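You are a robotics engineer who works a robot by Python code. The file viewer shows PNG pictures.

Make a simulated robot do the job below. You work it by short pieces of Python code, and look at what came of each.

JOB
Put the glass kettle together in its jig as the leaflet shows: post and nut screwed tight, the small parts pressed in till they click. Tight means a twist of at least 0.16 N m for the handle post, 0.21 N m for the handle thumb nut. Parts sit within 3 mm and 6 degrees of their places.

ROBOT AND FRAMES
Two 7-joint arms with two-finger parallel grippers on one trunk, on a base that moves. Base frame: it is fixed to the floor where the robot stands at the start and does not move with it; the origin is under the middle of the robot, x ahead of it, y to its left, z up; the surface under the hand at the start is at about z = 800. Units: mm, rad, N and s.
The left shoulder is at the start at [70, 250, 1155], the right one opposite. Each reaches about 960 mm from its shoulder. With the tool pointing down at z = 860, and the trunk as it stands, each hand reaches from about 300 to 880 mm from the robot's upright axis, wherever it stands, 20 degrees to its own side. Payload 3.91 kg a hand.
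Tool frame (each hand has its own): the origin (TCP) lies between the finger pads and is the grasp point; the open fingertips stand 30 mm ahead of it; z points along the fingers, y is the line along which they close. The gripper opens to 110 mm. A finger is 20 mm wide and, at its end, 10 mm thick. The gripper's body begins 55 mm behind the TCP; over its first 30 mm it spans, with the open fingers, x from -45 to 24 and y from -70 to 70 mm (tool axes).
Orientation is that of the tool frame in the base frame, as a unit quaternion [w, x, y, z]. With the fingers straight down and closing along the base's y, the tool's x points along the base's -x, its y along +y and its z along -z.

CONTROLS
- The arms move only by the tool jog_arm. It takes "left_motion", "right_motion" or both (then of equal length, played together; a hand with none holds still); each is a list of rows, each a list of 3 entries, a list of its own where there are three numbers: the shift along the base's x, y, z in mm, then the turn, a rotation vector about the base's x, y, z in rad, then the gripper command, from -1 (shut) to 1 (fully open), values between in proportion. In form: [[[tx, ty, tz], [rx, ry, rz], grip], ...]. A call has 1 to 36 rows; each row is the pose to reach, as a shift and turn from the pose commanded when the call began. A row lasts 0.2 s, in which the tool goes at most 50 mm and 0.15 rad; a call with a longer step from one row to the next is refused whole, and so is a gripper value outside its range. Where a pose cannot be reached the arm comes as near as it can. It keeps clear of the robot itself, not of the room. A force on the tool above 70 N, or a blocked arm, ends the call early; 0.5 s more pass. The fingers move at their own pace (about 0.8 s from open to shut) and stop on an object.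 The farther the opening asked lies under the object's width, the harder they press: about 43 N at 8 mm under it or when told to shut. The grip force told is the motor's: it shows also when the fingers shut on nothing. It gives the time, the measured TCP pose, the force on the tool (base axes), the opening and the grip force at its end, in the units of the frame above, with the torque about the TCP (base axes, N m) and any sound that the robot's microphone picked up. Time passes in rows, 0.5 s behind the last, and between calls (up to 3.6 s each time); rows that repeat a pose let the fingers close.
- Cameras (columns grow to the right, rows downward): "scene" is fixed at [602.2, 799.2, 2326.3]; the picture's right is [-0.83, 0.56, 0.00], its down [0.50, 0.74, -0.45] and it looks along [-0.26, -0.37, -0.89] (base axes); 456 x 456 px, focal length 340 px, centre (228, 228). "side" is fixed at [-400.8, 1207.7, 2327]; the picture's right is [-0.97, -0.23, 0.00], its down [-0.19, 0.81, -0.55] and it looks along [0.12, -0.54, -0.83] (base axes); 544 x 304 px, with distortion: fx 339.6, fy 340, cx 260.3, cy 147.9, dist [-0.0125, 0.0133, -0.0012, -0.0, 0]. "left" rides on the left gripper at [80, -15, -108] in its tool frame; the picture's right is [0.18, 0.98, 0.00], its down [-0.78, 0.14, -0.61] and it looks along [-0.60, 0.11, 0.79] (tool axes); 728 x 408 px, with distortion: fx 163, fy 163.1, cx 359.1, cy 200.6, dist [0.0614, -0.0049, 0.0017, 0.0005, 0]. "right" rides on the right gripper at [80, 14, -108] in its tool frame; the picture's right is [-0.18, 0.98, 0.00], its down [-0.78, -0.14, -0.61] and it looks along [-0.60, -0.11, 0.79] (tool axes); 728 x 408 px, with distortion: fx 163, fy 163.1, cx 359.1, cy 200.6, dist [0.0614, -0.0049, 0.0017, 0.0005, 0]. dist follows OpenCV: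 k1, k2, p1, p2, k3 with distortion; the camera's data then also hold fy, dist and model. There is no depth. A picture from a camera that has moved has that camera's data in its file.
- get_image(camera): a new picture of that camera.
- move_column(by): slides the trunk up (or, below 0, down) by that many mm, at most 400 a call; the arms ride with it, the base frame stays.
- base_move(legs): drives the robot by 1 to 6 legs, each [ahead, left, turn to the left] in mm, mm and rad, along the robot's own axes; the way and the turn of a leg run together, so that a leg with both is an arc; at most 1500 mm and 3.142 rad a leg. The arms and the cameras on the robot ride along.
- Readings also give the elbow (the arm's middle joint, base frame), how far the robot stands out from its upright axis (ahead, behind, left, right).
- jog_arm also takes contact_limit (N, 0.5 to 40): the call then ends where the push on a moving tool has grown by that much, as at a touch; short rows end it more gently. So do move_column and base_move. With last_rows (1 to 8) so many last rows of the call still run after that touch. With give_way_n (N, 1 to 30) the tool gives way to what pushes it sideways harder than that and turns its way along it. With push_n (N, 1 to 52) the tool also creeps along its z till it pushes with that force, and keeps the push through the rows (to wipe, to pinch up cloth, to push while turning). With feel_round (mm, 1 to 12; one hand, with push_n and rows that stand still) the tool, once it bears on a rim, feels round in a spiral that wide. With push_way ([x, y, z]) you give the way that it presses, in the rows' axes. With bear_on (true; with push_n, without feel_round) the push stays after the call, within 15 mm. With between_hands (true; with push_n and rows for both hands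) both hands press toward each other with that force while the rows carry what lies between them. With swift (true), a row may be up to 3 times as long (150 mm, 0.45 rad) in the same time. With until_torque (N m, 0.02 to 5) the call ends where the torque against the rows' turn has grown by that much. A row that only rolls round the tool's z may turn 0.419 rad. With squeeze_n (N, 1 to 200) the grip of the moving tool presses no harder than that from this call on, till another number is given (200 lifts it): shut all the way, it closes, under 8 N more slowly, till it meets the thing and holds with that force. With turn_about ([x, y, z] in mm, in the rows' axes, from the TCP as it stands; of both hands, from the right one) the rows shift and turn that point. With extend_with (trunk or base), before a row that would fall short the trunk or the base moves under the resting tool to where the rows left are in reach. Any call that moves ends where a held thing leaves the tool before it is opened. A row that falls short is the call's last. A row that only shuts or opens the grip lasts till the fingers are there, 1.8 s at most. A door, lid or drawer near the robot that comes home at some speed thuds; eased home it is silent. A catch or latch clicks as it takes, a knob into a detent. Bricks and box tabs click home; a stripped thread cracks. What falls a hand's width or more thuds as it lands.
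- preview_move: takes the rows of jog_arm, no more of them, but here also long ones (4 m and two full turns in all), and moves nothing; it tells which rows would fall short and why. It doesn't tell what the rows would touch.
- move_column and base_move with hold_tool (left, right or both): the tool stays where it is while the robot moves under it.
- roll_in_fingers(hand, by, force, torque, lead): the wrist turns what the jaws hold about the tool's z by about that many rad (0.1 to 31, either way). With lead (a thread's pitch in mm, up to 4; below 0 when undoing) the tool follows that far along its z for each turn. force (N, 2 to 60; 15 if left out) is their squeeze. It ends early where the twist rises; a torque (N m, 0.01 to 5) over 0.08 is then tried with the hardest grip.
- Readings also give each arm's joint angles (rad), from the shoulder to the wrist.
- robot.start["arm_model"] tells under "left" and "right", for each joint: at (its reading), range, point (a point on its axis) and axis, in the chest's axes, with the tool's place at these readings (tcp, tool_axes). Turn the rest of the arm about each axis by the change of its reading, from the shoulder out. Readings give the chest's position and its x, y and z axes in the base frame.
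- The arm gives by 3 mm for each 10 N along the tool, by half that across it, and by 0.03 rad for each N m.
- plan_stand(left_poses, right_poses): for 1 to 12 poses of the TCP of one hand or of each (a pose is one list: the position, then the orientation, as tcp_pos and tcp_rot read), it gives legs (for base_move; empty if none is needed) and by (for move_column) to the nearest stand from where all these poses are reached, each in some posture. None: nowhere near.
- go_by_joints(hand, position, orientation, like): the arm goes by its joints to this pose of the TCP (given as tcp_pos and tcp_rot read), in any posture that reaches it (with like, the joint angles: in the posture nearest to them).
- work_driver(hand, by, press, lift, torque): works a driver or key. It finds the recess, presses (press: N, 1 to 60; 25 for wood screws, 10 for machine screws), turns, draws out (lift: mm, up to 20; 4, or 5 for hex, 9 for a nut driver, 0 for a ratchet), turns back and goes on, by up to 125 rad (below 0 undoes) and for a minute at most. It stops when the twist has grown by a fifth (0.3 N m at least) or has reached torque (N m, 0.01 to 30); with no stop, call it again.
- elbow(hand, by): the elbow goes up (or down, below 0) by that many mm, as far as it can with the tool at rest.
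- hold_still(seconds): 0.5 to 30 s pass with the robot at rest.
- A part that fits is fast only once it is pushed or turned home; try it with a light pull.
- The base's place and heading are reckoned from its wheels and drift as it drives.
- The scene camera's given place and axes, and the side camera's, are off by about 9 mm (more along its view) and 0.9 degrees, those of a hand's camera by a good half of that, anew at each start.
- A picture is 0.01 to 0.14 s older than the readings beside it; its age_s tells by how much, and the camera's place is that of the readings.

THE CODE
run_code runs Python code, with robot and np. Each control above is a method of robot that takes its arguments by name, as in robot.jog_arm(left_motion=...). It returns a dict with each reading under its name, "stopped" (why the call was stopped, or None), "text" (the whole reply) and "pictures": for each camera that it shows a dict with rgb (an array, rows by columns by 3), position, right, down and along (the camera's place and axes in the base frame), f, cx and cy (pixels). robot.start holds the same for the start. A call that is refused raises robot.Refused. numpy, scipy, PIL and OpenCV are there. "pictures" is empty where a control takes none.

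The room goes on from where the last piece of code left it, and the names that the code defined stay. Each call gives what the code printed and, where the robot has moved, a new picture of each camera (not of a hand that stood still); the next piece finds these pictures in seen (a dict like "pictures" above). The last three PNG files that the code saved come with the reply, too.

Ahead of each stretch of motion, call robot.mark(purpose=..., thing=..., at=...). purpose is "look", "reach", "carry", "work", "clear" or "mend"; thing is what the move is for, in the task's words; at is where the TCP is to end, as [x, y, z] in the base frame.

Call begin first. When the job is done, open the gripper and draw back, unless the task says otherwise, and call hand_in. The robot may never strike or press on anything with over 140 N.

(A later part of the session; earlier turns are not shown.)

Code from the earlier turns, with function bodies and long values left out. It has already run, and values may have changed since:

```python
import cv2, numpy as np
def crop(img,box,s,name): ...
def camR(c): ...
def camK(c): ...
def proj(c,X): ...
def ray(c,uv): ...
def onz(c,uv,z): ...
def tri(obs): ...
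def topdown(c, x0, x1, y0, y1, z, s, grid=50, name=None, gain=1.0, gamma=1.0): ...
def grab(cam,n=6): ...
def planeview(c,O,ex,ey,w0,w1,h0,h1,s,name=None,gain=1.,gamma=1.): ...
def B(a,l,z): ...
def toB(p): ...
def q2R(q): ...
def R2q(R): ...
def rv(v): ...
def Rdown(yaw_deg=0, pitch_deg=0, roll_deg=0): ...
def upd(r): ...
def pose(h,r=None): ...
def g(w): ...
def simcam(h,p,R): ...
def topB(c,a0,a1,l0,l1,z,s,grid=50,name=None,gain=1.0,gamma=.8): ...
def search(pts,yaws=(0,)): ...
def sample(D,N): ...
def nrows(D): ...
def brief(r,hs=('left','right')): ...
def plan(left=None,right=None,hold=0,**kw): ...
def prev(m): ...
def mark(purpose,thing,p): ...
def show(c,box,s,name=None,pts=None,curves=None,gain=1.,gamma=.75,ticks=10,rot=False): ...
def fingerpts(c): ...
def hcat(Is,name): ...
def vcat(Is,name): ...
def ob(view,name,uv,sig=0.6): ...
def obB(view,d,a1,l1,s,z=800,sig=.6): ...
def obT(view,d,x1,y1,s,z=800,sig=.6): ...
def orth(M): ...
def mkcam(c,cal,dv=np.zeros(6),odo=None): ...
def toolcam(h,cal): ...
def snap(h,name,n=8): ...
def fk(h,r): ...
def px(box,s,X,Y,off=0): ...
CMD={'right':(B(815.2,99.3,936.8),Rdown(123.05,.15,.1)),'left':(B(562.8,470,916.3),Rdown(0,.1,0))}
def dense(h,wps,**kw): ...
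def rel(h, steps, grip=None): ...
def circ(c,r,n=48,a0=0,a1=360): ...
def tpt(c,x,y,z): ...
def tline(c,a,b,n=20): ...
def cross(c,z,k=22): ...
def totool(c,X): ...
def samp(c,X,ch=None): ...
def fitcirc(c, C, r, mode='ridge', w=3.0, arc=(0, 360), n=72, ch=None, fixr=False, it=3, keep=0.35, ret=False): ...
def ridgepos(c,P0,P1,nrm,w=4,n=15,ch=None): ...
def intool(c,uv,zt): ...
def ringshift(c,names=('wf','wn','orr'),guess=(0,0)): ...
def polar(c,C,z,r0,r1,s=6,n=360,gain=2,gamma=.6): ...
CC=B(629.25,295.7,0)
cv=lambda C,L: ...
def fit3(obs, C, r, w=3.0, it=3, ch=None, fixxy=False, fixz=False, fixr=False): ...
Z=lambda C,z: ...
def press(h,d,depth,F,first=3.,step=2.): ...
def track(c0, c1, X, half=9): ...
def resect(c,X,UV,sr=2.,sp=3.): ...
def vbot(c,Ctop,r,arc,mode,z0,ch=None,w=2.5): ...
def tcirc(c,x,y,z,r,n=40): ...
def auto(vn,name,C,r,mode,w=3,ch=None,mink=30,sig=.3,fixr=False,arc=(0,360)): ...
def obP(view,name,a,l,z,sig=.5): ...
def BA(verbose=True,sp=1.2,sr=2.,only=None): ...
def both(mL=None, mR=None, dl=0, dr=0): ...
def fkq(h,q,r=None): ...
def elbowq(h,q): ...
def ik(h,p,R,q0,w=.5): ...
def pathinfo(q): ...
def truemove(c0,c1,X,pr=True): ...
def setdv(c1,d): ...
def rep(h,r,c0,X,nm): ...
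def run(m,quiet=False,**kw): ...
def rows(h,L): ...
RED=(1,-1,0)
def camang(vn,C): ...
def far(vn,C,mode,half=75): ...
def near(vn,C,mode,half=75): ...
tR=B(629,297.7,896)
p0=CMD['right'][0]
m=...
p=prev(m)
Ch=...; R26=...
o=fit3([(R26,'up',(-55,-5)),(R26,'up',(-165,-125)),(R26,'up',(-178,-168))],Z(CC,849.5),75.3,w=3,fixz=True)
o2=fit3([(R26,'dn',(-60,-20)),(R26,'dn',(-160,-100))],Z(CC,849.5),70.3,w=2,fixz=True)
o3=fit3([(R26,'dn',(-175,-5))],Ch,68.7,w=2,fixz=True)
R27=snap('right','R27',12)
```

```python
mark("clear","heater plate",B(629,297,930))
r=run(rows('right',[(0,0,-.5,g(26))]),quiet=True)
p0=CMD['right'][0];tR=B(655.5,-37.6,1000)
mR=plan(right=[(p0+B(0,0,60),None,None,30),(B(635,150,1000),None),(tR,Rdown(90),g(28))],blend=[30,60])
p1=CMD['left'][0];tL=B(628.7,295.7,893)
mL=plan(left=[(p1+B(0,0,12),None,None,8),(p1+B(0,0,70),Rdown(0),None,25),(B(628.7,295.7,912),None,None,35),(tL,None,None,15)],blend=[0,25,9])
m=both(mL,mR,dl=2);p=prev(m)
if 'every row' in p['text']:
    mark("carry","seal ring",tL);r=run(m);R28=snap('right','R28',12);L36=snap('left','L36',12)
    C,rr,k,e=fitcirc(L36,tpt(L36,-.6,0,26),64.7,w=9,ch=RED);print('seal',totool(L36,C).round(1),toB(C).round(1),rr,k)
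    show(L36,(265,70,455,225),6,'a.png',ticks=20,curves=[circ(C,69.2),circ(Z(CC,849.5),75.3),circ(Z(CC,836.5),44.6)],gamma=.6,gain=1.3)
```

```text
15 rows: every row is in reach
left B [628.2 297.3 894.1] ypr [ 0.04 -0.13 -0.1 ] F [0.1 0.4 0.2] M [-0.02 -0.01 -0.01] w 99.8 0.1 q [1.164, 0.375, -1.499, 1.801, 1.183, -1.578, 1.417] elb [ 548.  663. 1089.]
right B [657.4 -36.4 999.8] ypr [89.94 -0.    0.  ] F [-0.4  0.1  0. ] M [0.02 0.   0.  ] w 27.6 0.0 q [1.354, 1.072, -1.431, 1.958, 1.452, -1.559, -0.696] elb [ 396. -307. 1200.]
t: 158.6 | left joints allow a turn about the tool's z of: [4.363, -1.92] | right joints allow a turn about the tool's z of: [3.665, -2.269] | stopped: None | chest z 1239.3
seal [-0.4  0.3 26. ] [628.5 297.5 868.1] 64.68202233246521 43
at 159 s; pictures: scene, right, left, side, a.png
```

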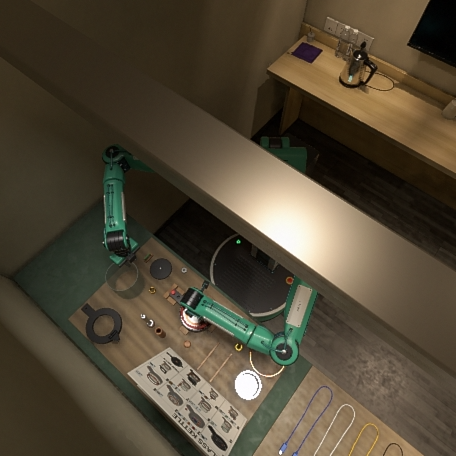

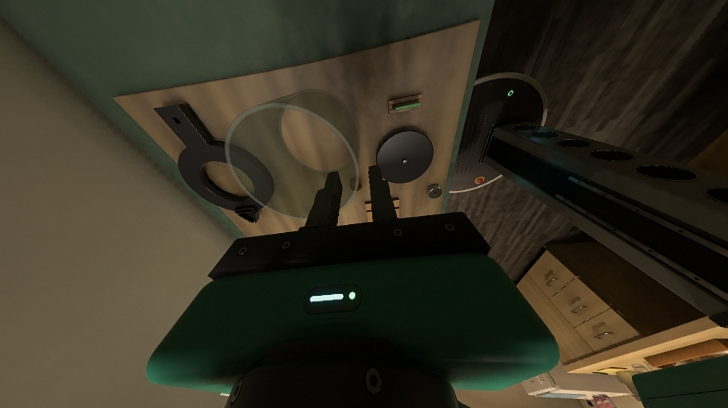

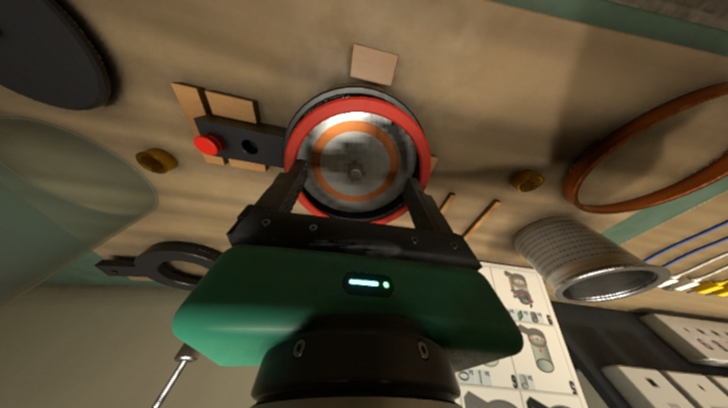

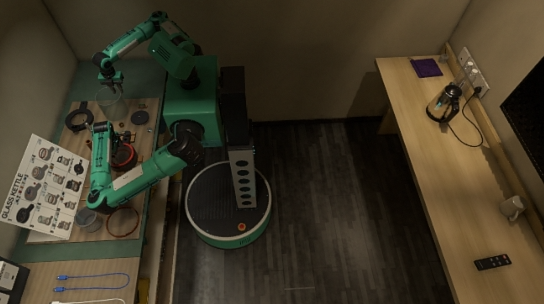

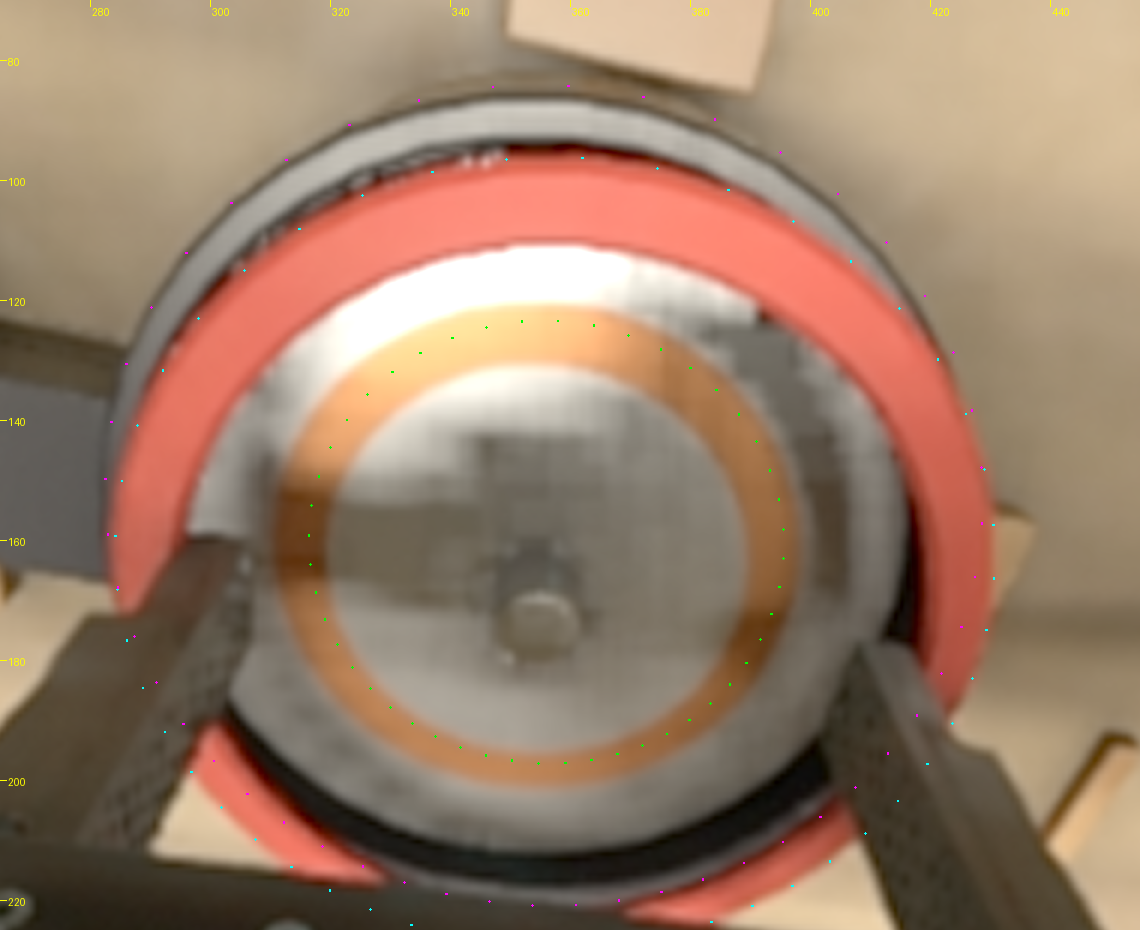

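```python
Cc,rr,k,e=fitcirc(L36,Z(CC,836.5),44.6,w=7,ch=(1,0,-1));print('coil',toB(Cc).round(2),rr,k)
print('rim mid',fit3([(L36,'dn',(125,250))],Z(CC,849.5),74.5,w=2.5,fixz=True,ch=(0,1,1)))
print('rim in far',fit3([(L36,'up',(-25,25))],Z(CC,849.5),70,w=2.5,fixz=True,fixxy=True,ch=(0,1,1)))
print('rim in near',fit3([(L36,'up',(165,215))],Z(CC,849.5),70,w=2.5,fixz=True,fixxy=True,ch=(0,1,1)))
print('seal out',fit3([(L36,'dn',(95,270))],C,69,ch=RED,fixz=True),'seal in',fit3([(L36,'up',(105,255)),(L36,'up',(-50,-25)),(L36,'up',(25,50))],C,59.5,ch=RED,fixz=True))
```

```text
coil [631.36 294.17 836.5 ] 44.64024569468456 62
rim mid (array([630.03, 294.75, 849.5 ]), 74.18, [44], 0.01)
rim in far (array([629.25, 295.7 , 849.5 ]), 70.21, [57], 0.17)
rim in near (array([629.25, 295.7 , 849.5 ]), 70.16, [60], 0.25)
seal out (array([628.63, 297.32, 868.1 ]), 69.47, [57], 0.09) seal in (array([628.03, 297.3 , 868.1 ]), 59.26, [59, 60, 60], 0.2)
at 159 s; pictures: none, as the robot has not moved
```

```python
r=run(rel('left',[(1.8,-2.6,-6),(1.8,-2.6,-11)]));L37=snap('left','L37',12)
C,rr,k,e=fitcirc(L37,tpt(L37,-.4,.2,26),64.7,w=9,ch=RED);print('seal',toB(C).round(2),rr,k)
Cc,rr,k,e=fitcirc(L37,Z(CC,836.5),44.6,w=7,ch=(1,0,-1));print('coil',toB(Cc).round(2),rr,k)
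print('rim',fit3([(L37,'dn',(115,255))],Z(CC,849.5),74.3,w=2.5,fixz=True,fixr=True,ch=(0,1,1)))
show(L37,(270,72,440,225),6,'a.png',ticks=20,gamma=.7)
```

```text
left B [630.9 293.2 881.3] ypr [ 0.04 -0.13 -0.1 ] F [ 0.4 -0.  -0.1] M [0.01 0.01 0.03] w 99.8 0.1 q [1.148, 0.363, -1.508, 1.773, 1.166, -1.56, 1.407] elb [ 546.  656. 1085.]
t: 159.4 | left joints allow a turn about the tool's z of: [4.363, -1.92] | stopped: None | chest z 1239.3
seal [631.19 293.44 855.3 ] 64.69676505131599 44
coil [630.82 294.08 836.5 ] 44.58081961822242 59
rim (array([630.06, 294.95, 849.5 ]), 74.3, [38], 0.07)
at 159 s; pictures: scene, left, side, a.png
```

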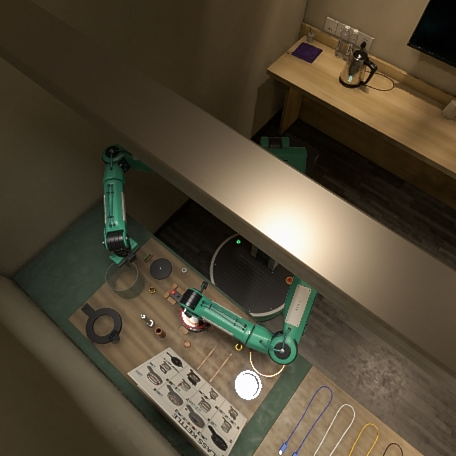

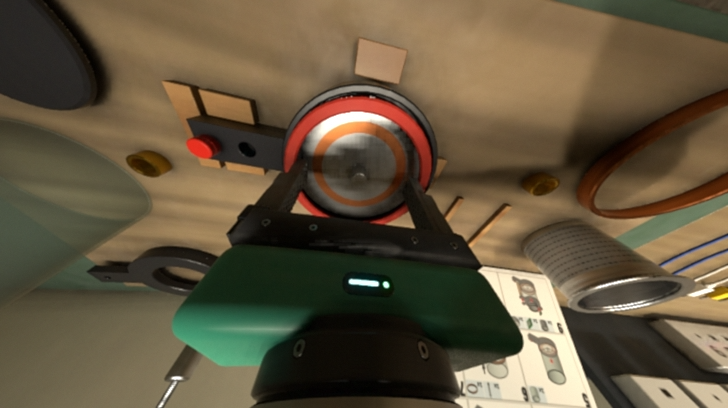

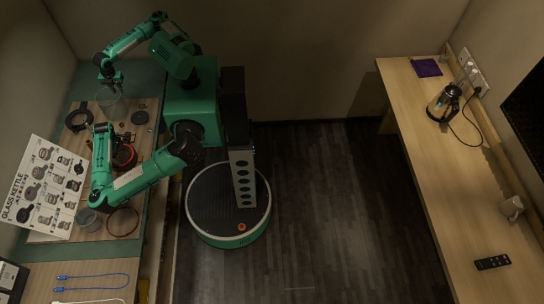

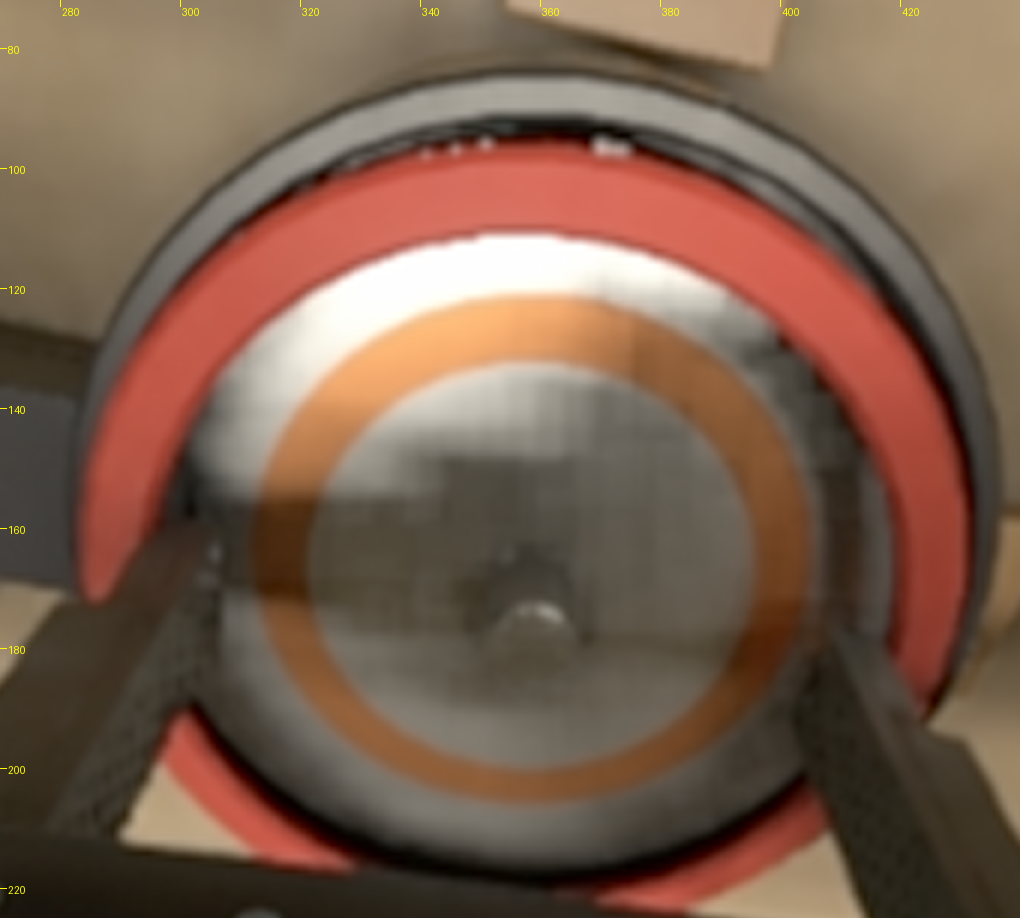

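```python
mark("carry","seal ring",pose('left')[0]+B(-1.1,1.5,-11))
r=run(rel('left',[(-1.1,1.5,0)]+[(-1.1,1.5,-z) for z in(2,4,6,8,10,12,14,16,18)]),contact_limit=4);L38=snap('left','L38',12)
C,rr,k,e=fitcirc(L38,tpt(L38,-.4,.2,26),64.7,w=9,ch=RED);print('seal',toB(C).round(2),totool(L38,C).round(1),rr,k)
print('rim',fit3([(L38,'dn',(115,255))],Z(CC,849.5),74.3,w=2.5,fixz=True,fixr=True,ch=(0,1,1)))
show(L38,(265,72,450,225),5,'a.png',ticks=20,gamma=.7)
```

```text
left B [629.5 294.3 868.9] ypr [ 0.04 -0.13 -0.1 ] F [-0.   0.6 -0.7] M [-0.01 -0.02 -0.01] w 99.8 0.1 q [1.131, 0.365, -1.517, 1.761, 1.148, -1.545, 1.398] elb [ 543.  658. 1079.]
t: 161.9 | left joints allow a turn about the tool's z of: [4.363, -1.92] | stopped in row 10 (left hand): the force on the tool changed by as much as was asked; the commanded pose now lies on the row's line, as far along as the tool got | stopped: stopped in row 10 (left hand): the force on the tool changed by as much as was asked; the commanded pose now lies on the row's line, as far along as the tool got | chest z 1239.2
seal [630.17 294.4  842.9 ] [-0.7  0.1 26. ] 64.55309626905635 44
rim (array([629.22, 294.64, 849.5 ]), 74.3, [36], 0.07)
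at 162 s; pictures: scene, left, side, a.png
```

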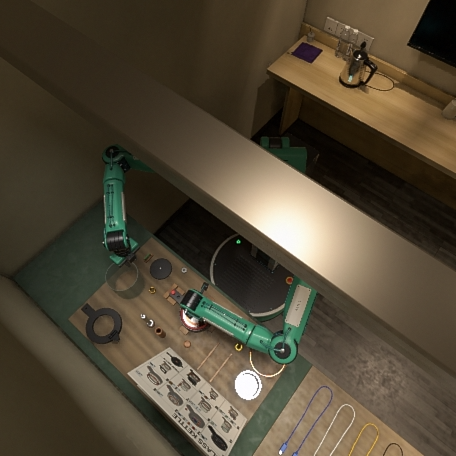

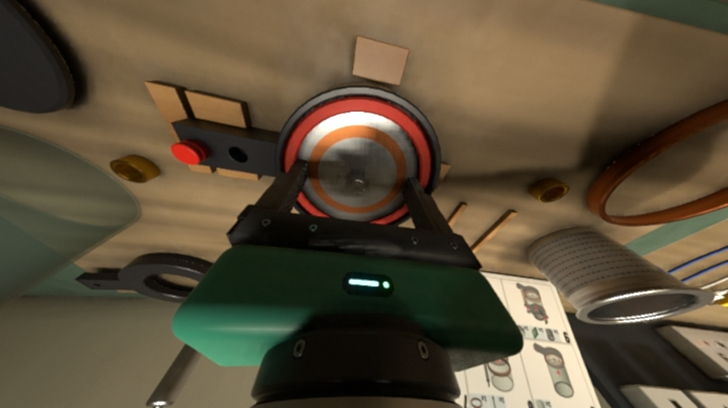

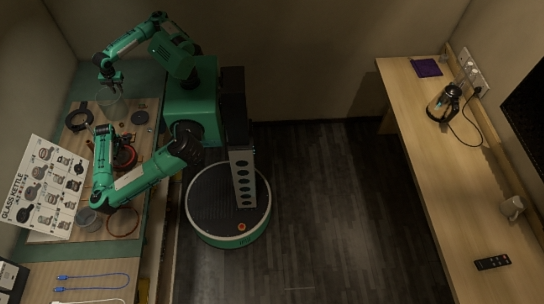

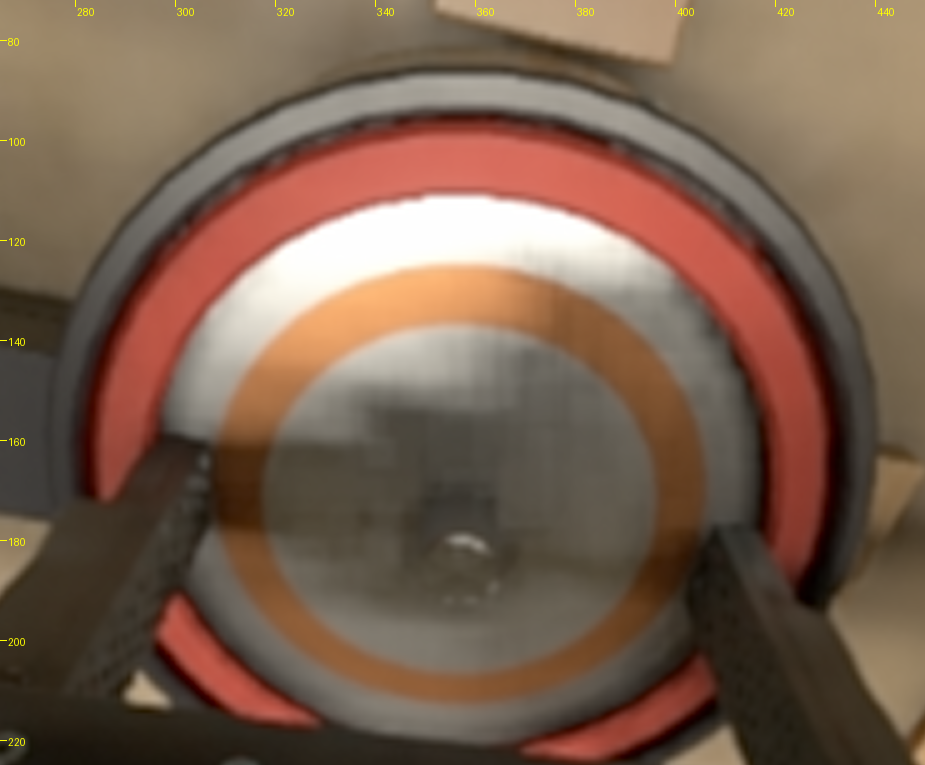

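```python
mark("clear","seal ring",B(600,505,915))
r=run(rows('left',[(0,0,.5,g(88))]),quiet=True)
p1=CMD['left'][0];m=plan(left=[(p1+B(0,0,55),None,None,28),(B(600,505,925),Rdown(0),g(50))],blend=28)
r=run(m);L39=snap('left','L39',12)
print('seal top',fit3([far('L39',CC,'up',60)],Z(CC,839.8),59.4,ch=RED,fixxy=True,fixr=True))
GC=B(723.1,-37.6,0)
print('glass top',fit3([(v,'ridge',(0,360)) for v in('R22','R28','R3')],Z(GC,945.3),67.7,w=5,it=4))
print('glass top',fit3([(v,'ridge',(0,360)) for v in('R28',)],Z(GC,945.3),67.7,w=5,it=4,fixz=True))
hcat([show(L39,(110,100,270,220),5.5,ticks=20,curves=[circ(Z(CC,839.8),59.4),circ(Z(CC,849.5),70)]),show(R28,(215,80,375,225),5,ticks=20,curves=[circ(Z(GC,945.3),69.5),circ(Z(GC,945.3),66),circ(Z(GC,806.2),69.5)],gamma=.8,gain=1.4)],'a.png')
```

```text
left B [600.9 505.4 925.2] ypr [-0.07  0.24  0.08] F [0.7 0.3 0.7] M [-0.   -0.01  0.03] w 50.2 0.1 q [1.159, 0.92, -1.435, 2.105, 1.255, -1.531, 1.18] elb [ 440.  841. 1139.]
t: 165.5 | left joints allow a turn about the tool's z of: [4.189, -2.094] | stopped: None | chest z 1239.4
seal top (array([629.25, 295.7 , 841.11]), 59.4, [60], 0.4)
glass top (array([723.  , -36.81, 945.25]), 67.49, [33, 26, 25], 0.35)
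glass top (array([723.75, -36.11, 945.3 ]), 67.52, [26], 0.05)
at 165 s; pictures: scene, left, side, a.png
```

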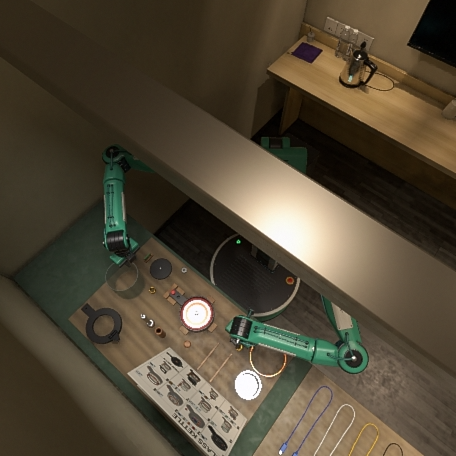

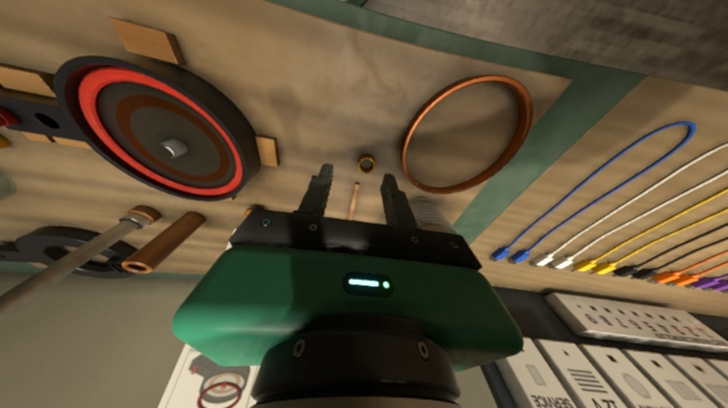

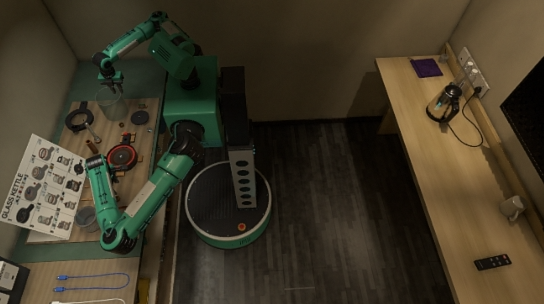

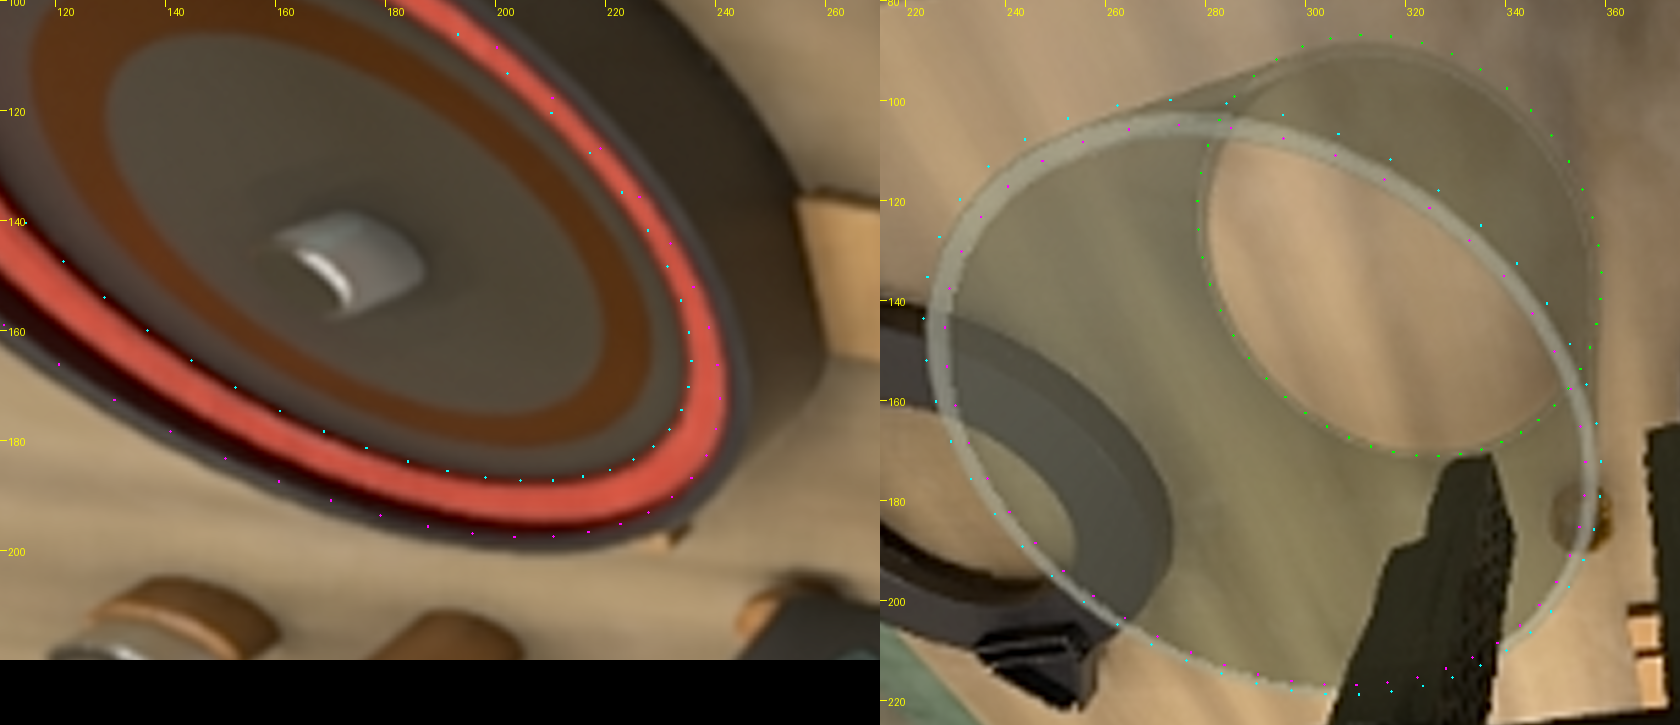

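```python
tR=CMD['right'][0]+B(-1.1,.3,938-999.8)
mark("reach","glass",tR)
r=run(plan(right=[(tR,None,g(22),20)]));R29=snap('right','R29',12)
C,rr,k,e=fitcirc(R29,B(723.5,-36.4,945.3),67.5,w=5);print(toB(C).round(1),totool(R29,C).round(1),rr,k)
show(R29,(170,90,400,260),5,'a.png',ticks=20,curves=[circ(C,rr)],gamma=.8,gain=1.4)
```

```text
right B [656.9 -35.9 939.2] ypr [89.94  0.34  0.12] F [ 0.3 -0.8 -0.6] M [ 0.02 -0.03  0.  ] w 22.4 0.0 q [1.255, 1.052, -1.466, 1.922, 1.367, -1.459, -0.705] elb [ 400. -303. 1173.]
t: 167.2 | right joints allow a turn about the tool's z of: [3.665, -2.269] | stopped: None | chest z 1239.4
[723.5 -37.3 945.3] [  1.3 -66.6  -6.2] 67.7446171770397 27
at 167 s; pictures: scene, right, side, a.png
```

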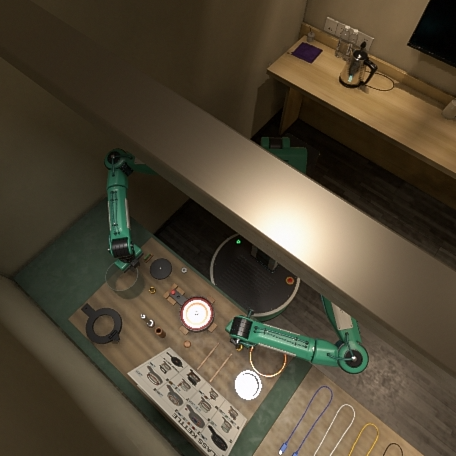

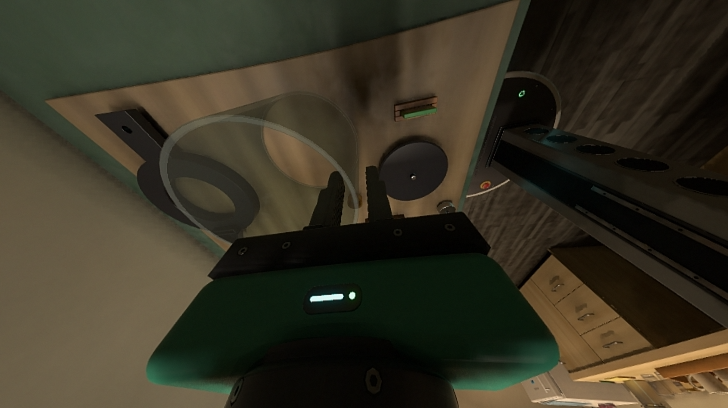

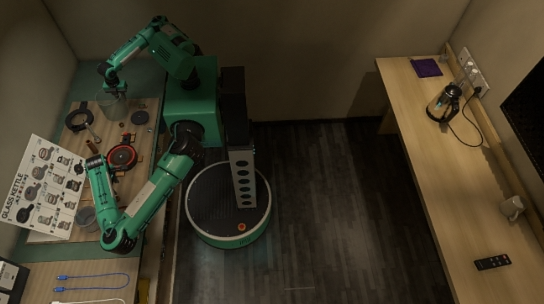

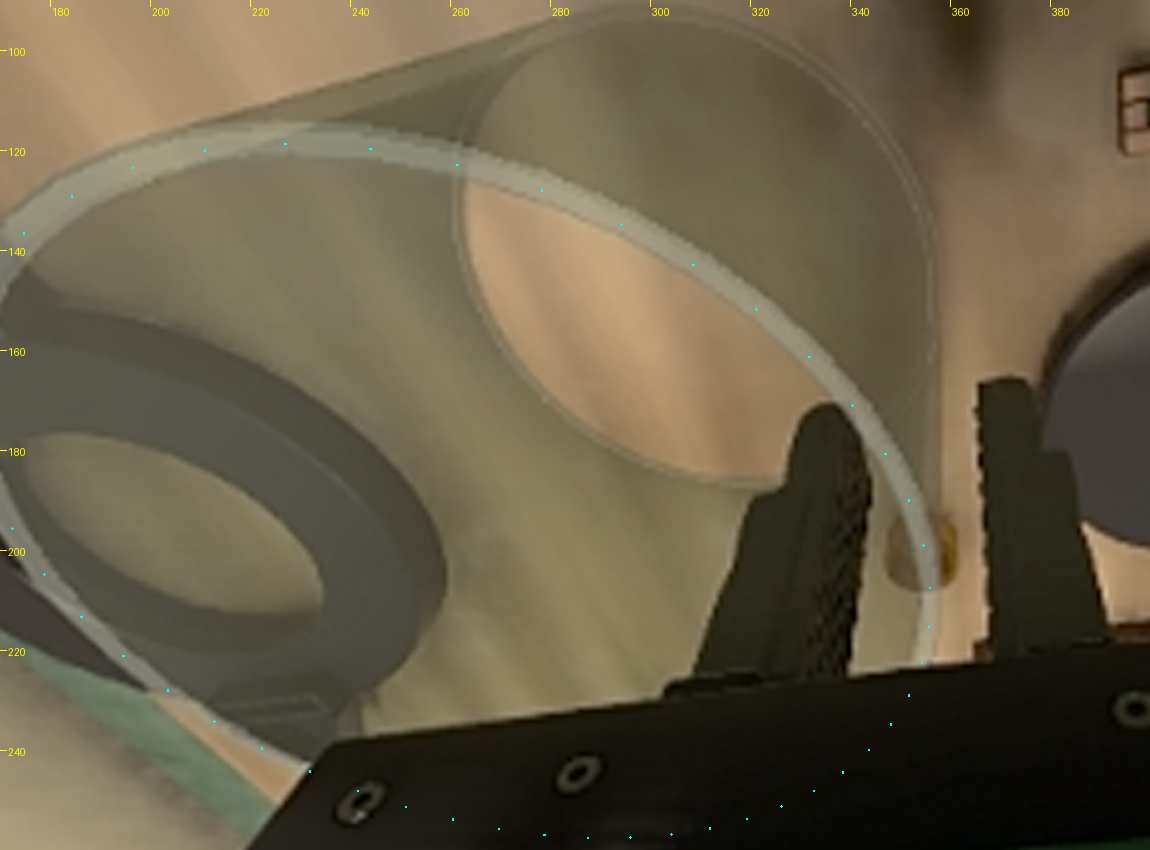

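```python
r=run(rows('right',[(-.9,-1.2,0,g(12)),(-.9,-1.2,0,-1)]));R30=snap('right','R30',12)
C,rr,k,e=fitcirc(R30,B(723.5,-36.4,945.3),67.5,w=5);GT=totool(R30,C);print(GT.round(1),rr,k)
p0=CMD['right'][0];tR=B(629.3+GT[1],295.3+GT[0],992)
m=plan(right=[(p0+B(0,0,14),None,None,9),(p0+B(0,0,78),None,None,25),(Z(tR,1016),Rdown(90),None,35),(tR,None,None,12)],blend=[0,30,11]);p=prev(m)
if 'every row' in p['text'] and r['right_grip_width']>1:
    mark("carry","glass",tR);r=run(m);R31=snap('right','R31',16);L40=snap('left','L40',16)
    C,rr,k,e=fitcirc(R31,tpt(R31,*GT),67.5,w=5);print(toB(C).round(1),totool(R31,C).round(1),rr,k)
    Cb=tpt(R31,GT[0],GT[1],133)
    hcat([show(R31,(245,75,375,205),7,ticks=20,curves=[circ(Cb,69),circ(Z(CC,849.5),70)],gamma=.8,gain=1.4),show(L40,(45,45,265,215),3.6,ticks=20,curves=[circ(Cb,69)])],'a.png')
```

```text
right B [654.9 -35.8 938.8] ypr [ 9.019e+01 -9.000e-02 -7.000e-02] F [-0.3  1.9 -0.6] M [-0.06  0.05  0.11] w 4.0 43.3 q [1.255, 1.054, -1.468, 1.927, 1.36, -1.463, -0.705] elb [ 399. -305. 1174.]
t: 167.8 | right joints allow a turn about the tool's z of: [3.665, -2.269] | stopped: None | chest z 1239.4
[ -1.8 -67.7  -6.4] 67.57492420900077 25
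17 rows: every row is in reach
right B [560.3 292.  992.1] ypr [89.85 -0.    0.  ] F [ 0.4 -0.  -5.4] M [-0.02  0.31  0.02] w 4.0 43.6 q [1.349, 0.332, -1.503, 2.021, 1.374, -1.656, 0.098] elb [ 570.  -76. 1156.]
t: 172.4 | right joints allow a turn about the tool's z of: [2.967, -2.967] | stopped: None | chest z 1239.5
[627.6 291.8 998.5] [  0.  -67.4  -6.4] 66.11018241281687 12
at 172 s; pictures: scene, right, side, a.png
```

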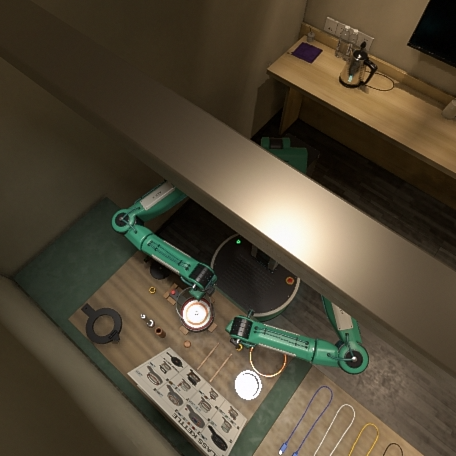

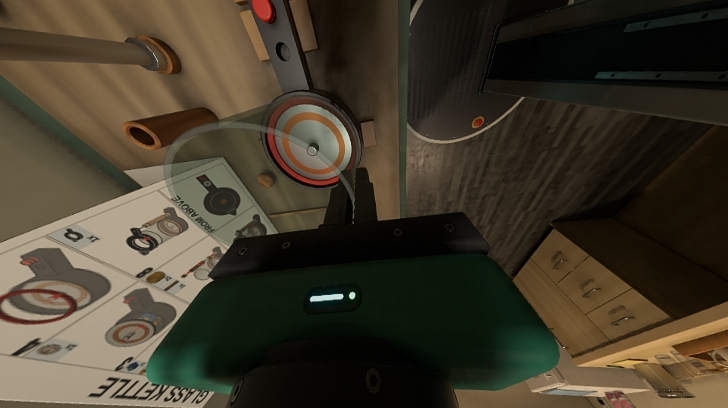

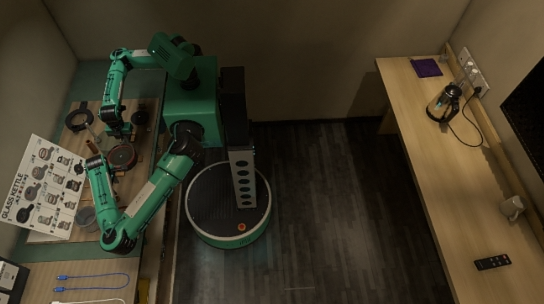

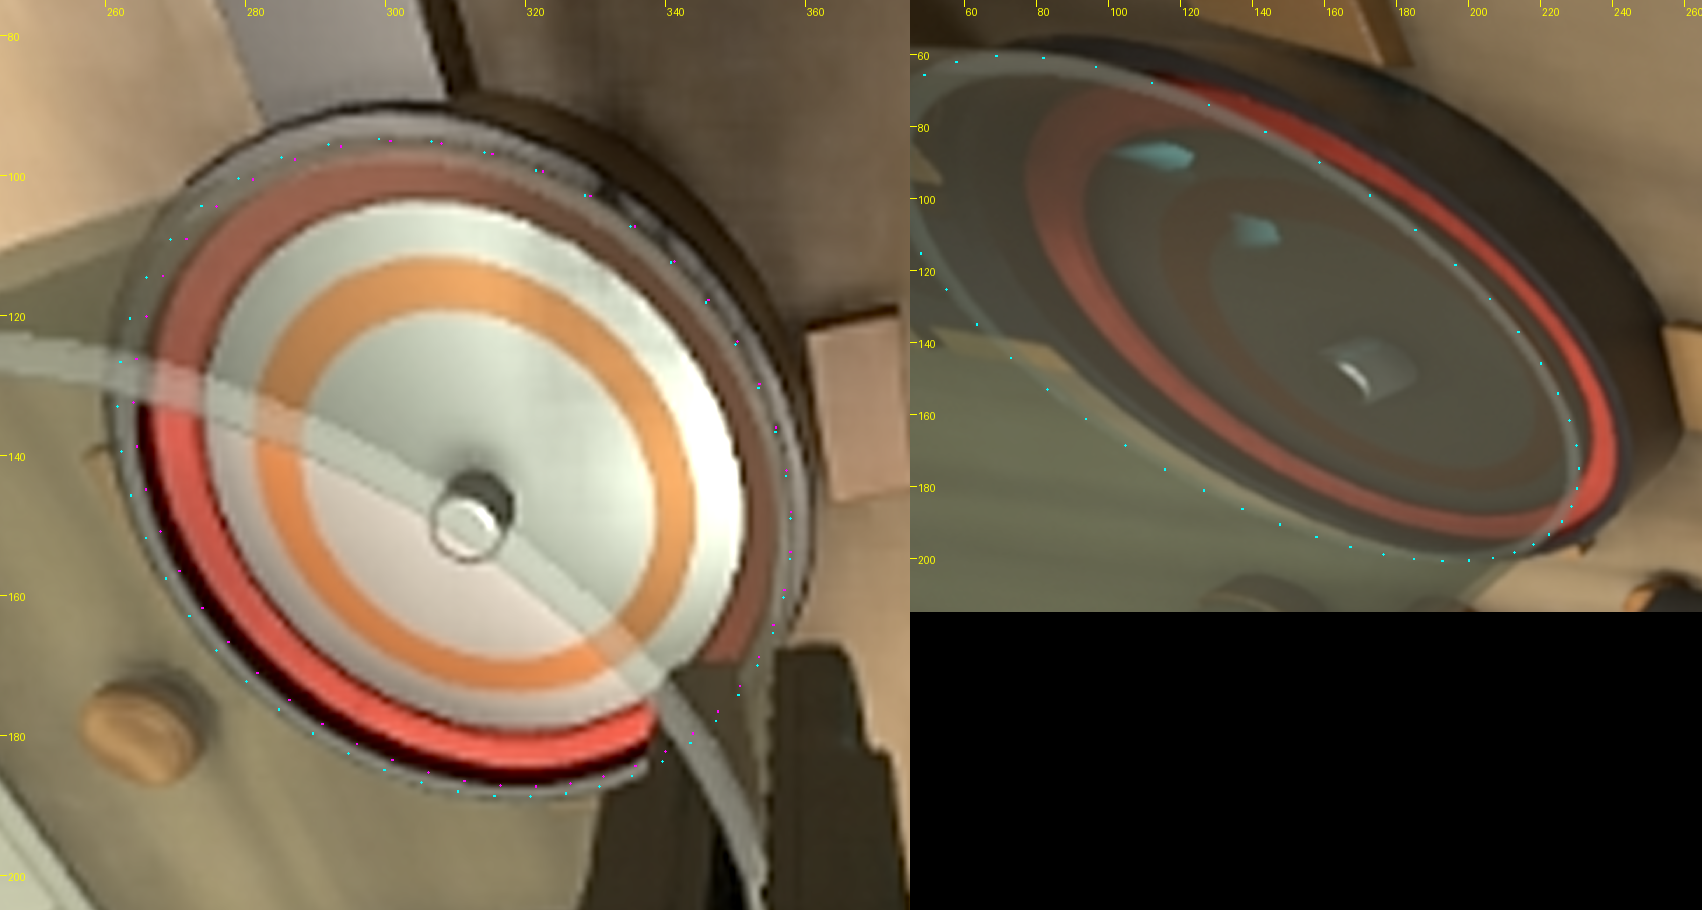

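```python
print('L glass bottom',fit3([(L40,'ridge',(-30,330))],Cb,67.5,w=5,it=4,fixr=True,ch=(0,1,1)),fit3([(L40,'ridge',(-30,330))],Cb,67.5,w=5,it=4,fixz=True,ch=(0,1,1)))
print('L rim out',fit3([('L39','up',(-110,20))],Z(CC,849.5),75,w=3,fixr=True,fixz=True),'seal in',fit3([near('L39',CC,'up',85)],Z(CC,840.2),59.3,ch=RED,fixr=True,fixz=True))
print('L coil',fit3([('L39','ridge',(0,360))],Z(CC,836.3),44.6,w=7,ch=(1,-.5,-1),fixr=True),fit3([('L40','ridge',(0,360))],Z(CC,836.3),44.6,w=7,ch=(1,-.5,-1),fixr=True,fixz=True))
print('L seal mid',fit3([('L39','ridge',(-100,100))],Z(CC,840.2),64.3,w=8,ch=RED,fixr=True,fixz=True))
print('R coil',fit3([(R31,'ridge',(0,360))],Z(CC,836.3),44.6,w=7,ch=(1,0,-1),fixr=True))
print('R seal in',fit3([(R31,'up',(0,360))],Z(CC,840.2),59.3,w=3,ch=RED,fixz=True))
print('R rim out',fit3([(R31,'up',(-85,-20)),(R31,'dn',(-150,-95))],Z(CC,849.5),74.8,w=2.5,fixz=True,fixr=True))
print('R glass top',fit3([(R31,'ridge',(-175,-5))],tpt(R31,*GT),67.5,w=4,fixr=True,fixz=True),toB(Cb).round(1))
hcat([topB(R31,545,715,210,380,859,4.6,grid=0,gamma=.9,gain=1.3),topB(L40,545,715,210,380,859,4.6,grid=0,gain=1.5)],'a.png')
```

```text
L glass bottom (array([627.54, 293.92, 858.93]), 67.5, [38], 0.08) (array([627.43, 294.11, 859.1 ]), 67.43, [38], 0.08)
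L rim out (array([630.01, 295.48, 849.5 ]), 75.0, [48], 0.1) seal in (array([630.79, 295.37, 840.2 ]), 59.3, [60], 0.1)
L coil (array([631.  , 295.99, 837.07]), 44.6, [60], 0.1) (array([630.4 , 297.09, 836.3 ]), 44.6, [45], 0.1)
L seal mid (array([631.62, 293.88, 840.2 ]), 64.3, [60], 0.2)
R coil (array([631.01, 295.35, 836.48]), 44.6, [60], 0.04)
R seal in (array([630.37, 295.58, 840.2 ]), 59.66, [57], 0.1)
R rim out (array([630.88, 295.8 , 849.5 ]), 74.8, [34, 55], 0.24)
R glass top (array([627.76, 293.36, 998.52]), 67.5, [30], 0.11) [627.9 293.7 859.1]
at 172 s; pictures: a.png
```

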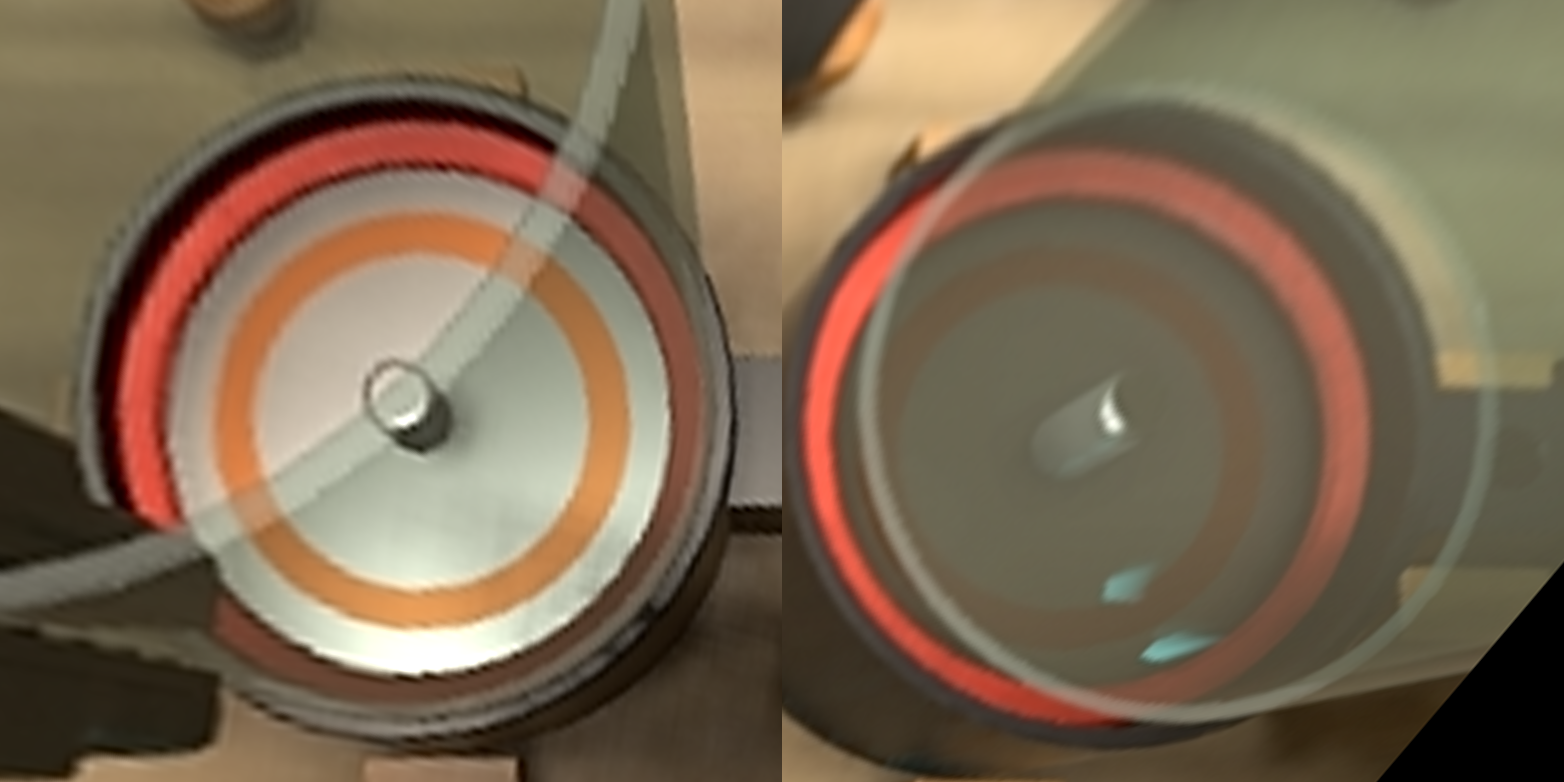

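```python
r=run(rel('right',[(2.2,1.1,-3),(2.2,1.1,-6)]));L41=snap('left','L41',16);R32=snap('right','R32',12)
def glasschk(L,R,zb):
    print('L glass bottom',fit3([(L,'ridge',(-30,330))],B(630,295.5,zb),67.5,w=4,it=4,fixr=True,ch=(0,1,1)))
    print('L coil',fit3([(L,'ridge',(0,360))],Z(CC,836.3),44.6,w=7,ch=(1,-.5,-1),fixr=True,fixz=True))
    print('R coil',fit3([(R,'ridge',(0,360))],Z(CC,836.3),44.6,w=7,ch=(1,0,-1),fixr=True),'R glass',toB(tpt(R,-1.5,-67.5,133)).round(1))
glasschk(L41,R32,853)
```

```text
right B [562.2 293.4 986.7] ypr [ 8.985e+01 -9.000e-02 -7.000e-02] F [ 0.2  0.5 -5. ] M [ 0.05  0.32 -0.03] w 4.0 43.1 q [1.34, 0.328, -1.51, 2.009, 1.363, -1.649, 0.091] elb [ 569.  -74. 1154.]
t: 173.1 | right joints allow a turn about the tool's z of: [2.967, -2.967] | stopped: None | chest z 1239.5
L glass bottom (array([630.28, 296.25, 852.88]), 67.5, [39], 0.06)
L coil (array([630.39, 297.23, 836.3 ]), 44.6, [59], 0.08)
R coil (array([630.55, 294.23, 837.25]), 44.6, [60], 0.04) R glass [629.9 294.6 853.8]
at 173 s; pictures: scene, right, side
```

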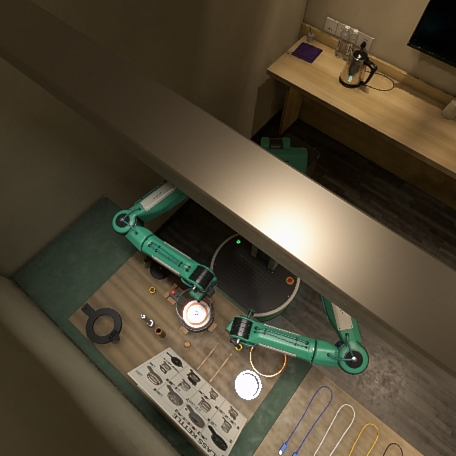

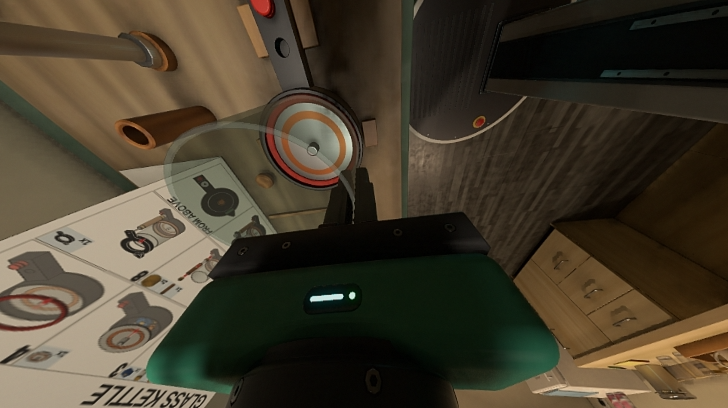

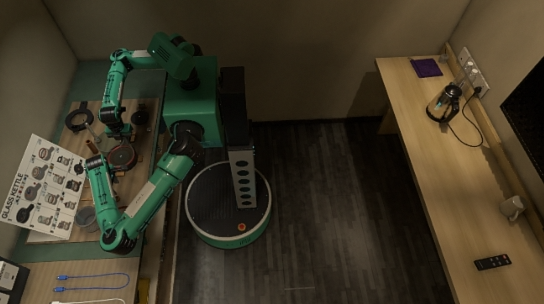

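```python
mark("carry","glass",pose('right')[0]+B(0,-.4,-13))
r=run(rel('right',[(0,-.4,-z) for z in np.arange(2,23,2)]),contact_limit=8);L42=snap('left','L42',16);R33=snap('right','R33',12)
glasschk(L42,R33,840.5)
show(L42,(45,45,275,215),4.5,'a.png',ticks=20,gain=1.3)
```

```text
right B [563.1 294.8 974.7] ypr [ 8.994e+01 -9.000e-02 -7.000e-02] F [-1.6  1.9 -2.8] M [0.01 0.38 0.06] w 4.0 43.1 q [1.325, 0.33, -1.524, 2.0, 1.34, -1.637, 0.08] elb [ 567.  -76. 1145.]
t: 175.4 | right joints allow a turn about the tool's z of: [2.967, -2.967] | stopped in row 9 (right hand): the force on the tool changed by as much as was asked; the commanded pose now lies on the row's line, as far along as the tool got | stopped: stopped in row 9 (right hand): the force on the tool changed by as much as was asked; the commanded pose now lies on the row's line, as far along as the tool got | chest z 1239.4
L glass bottom (array([631.81, 294.52, 841.13]), 67.5, [36], 0.3)
L coil (array([630.43, 297.29, 836.3 ]), 44.6, [58], 0.12)
R coil (array([630.36, 296.36, 836.72]), 44.6, [60], 0.04) R glass [630.8 296.  841.8]
at 175 s; pictures: scene, right, side, a.png
```

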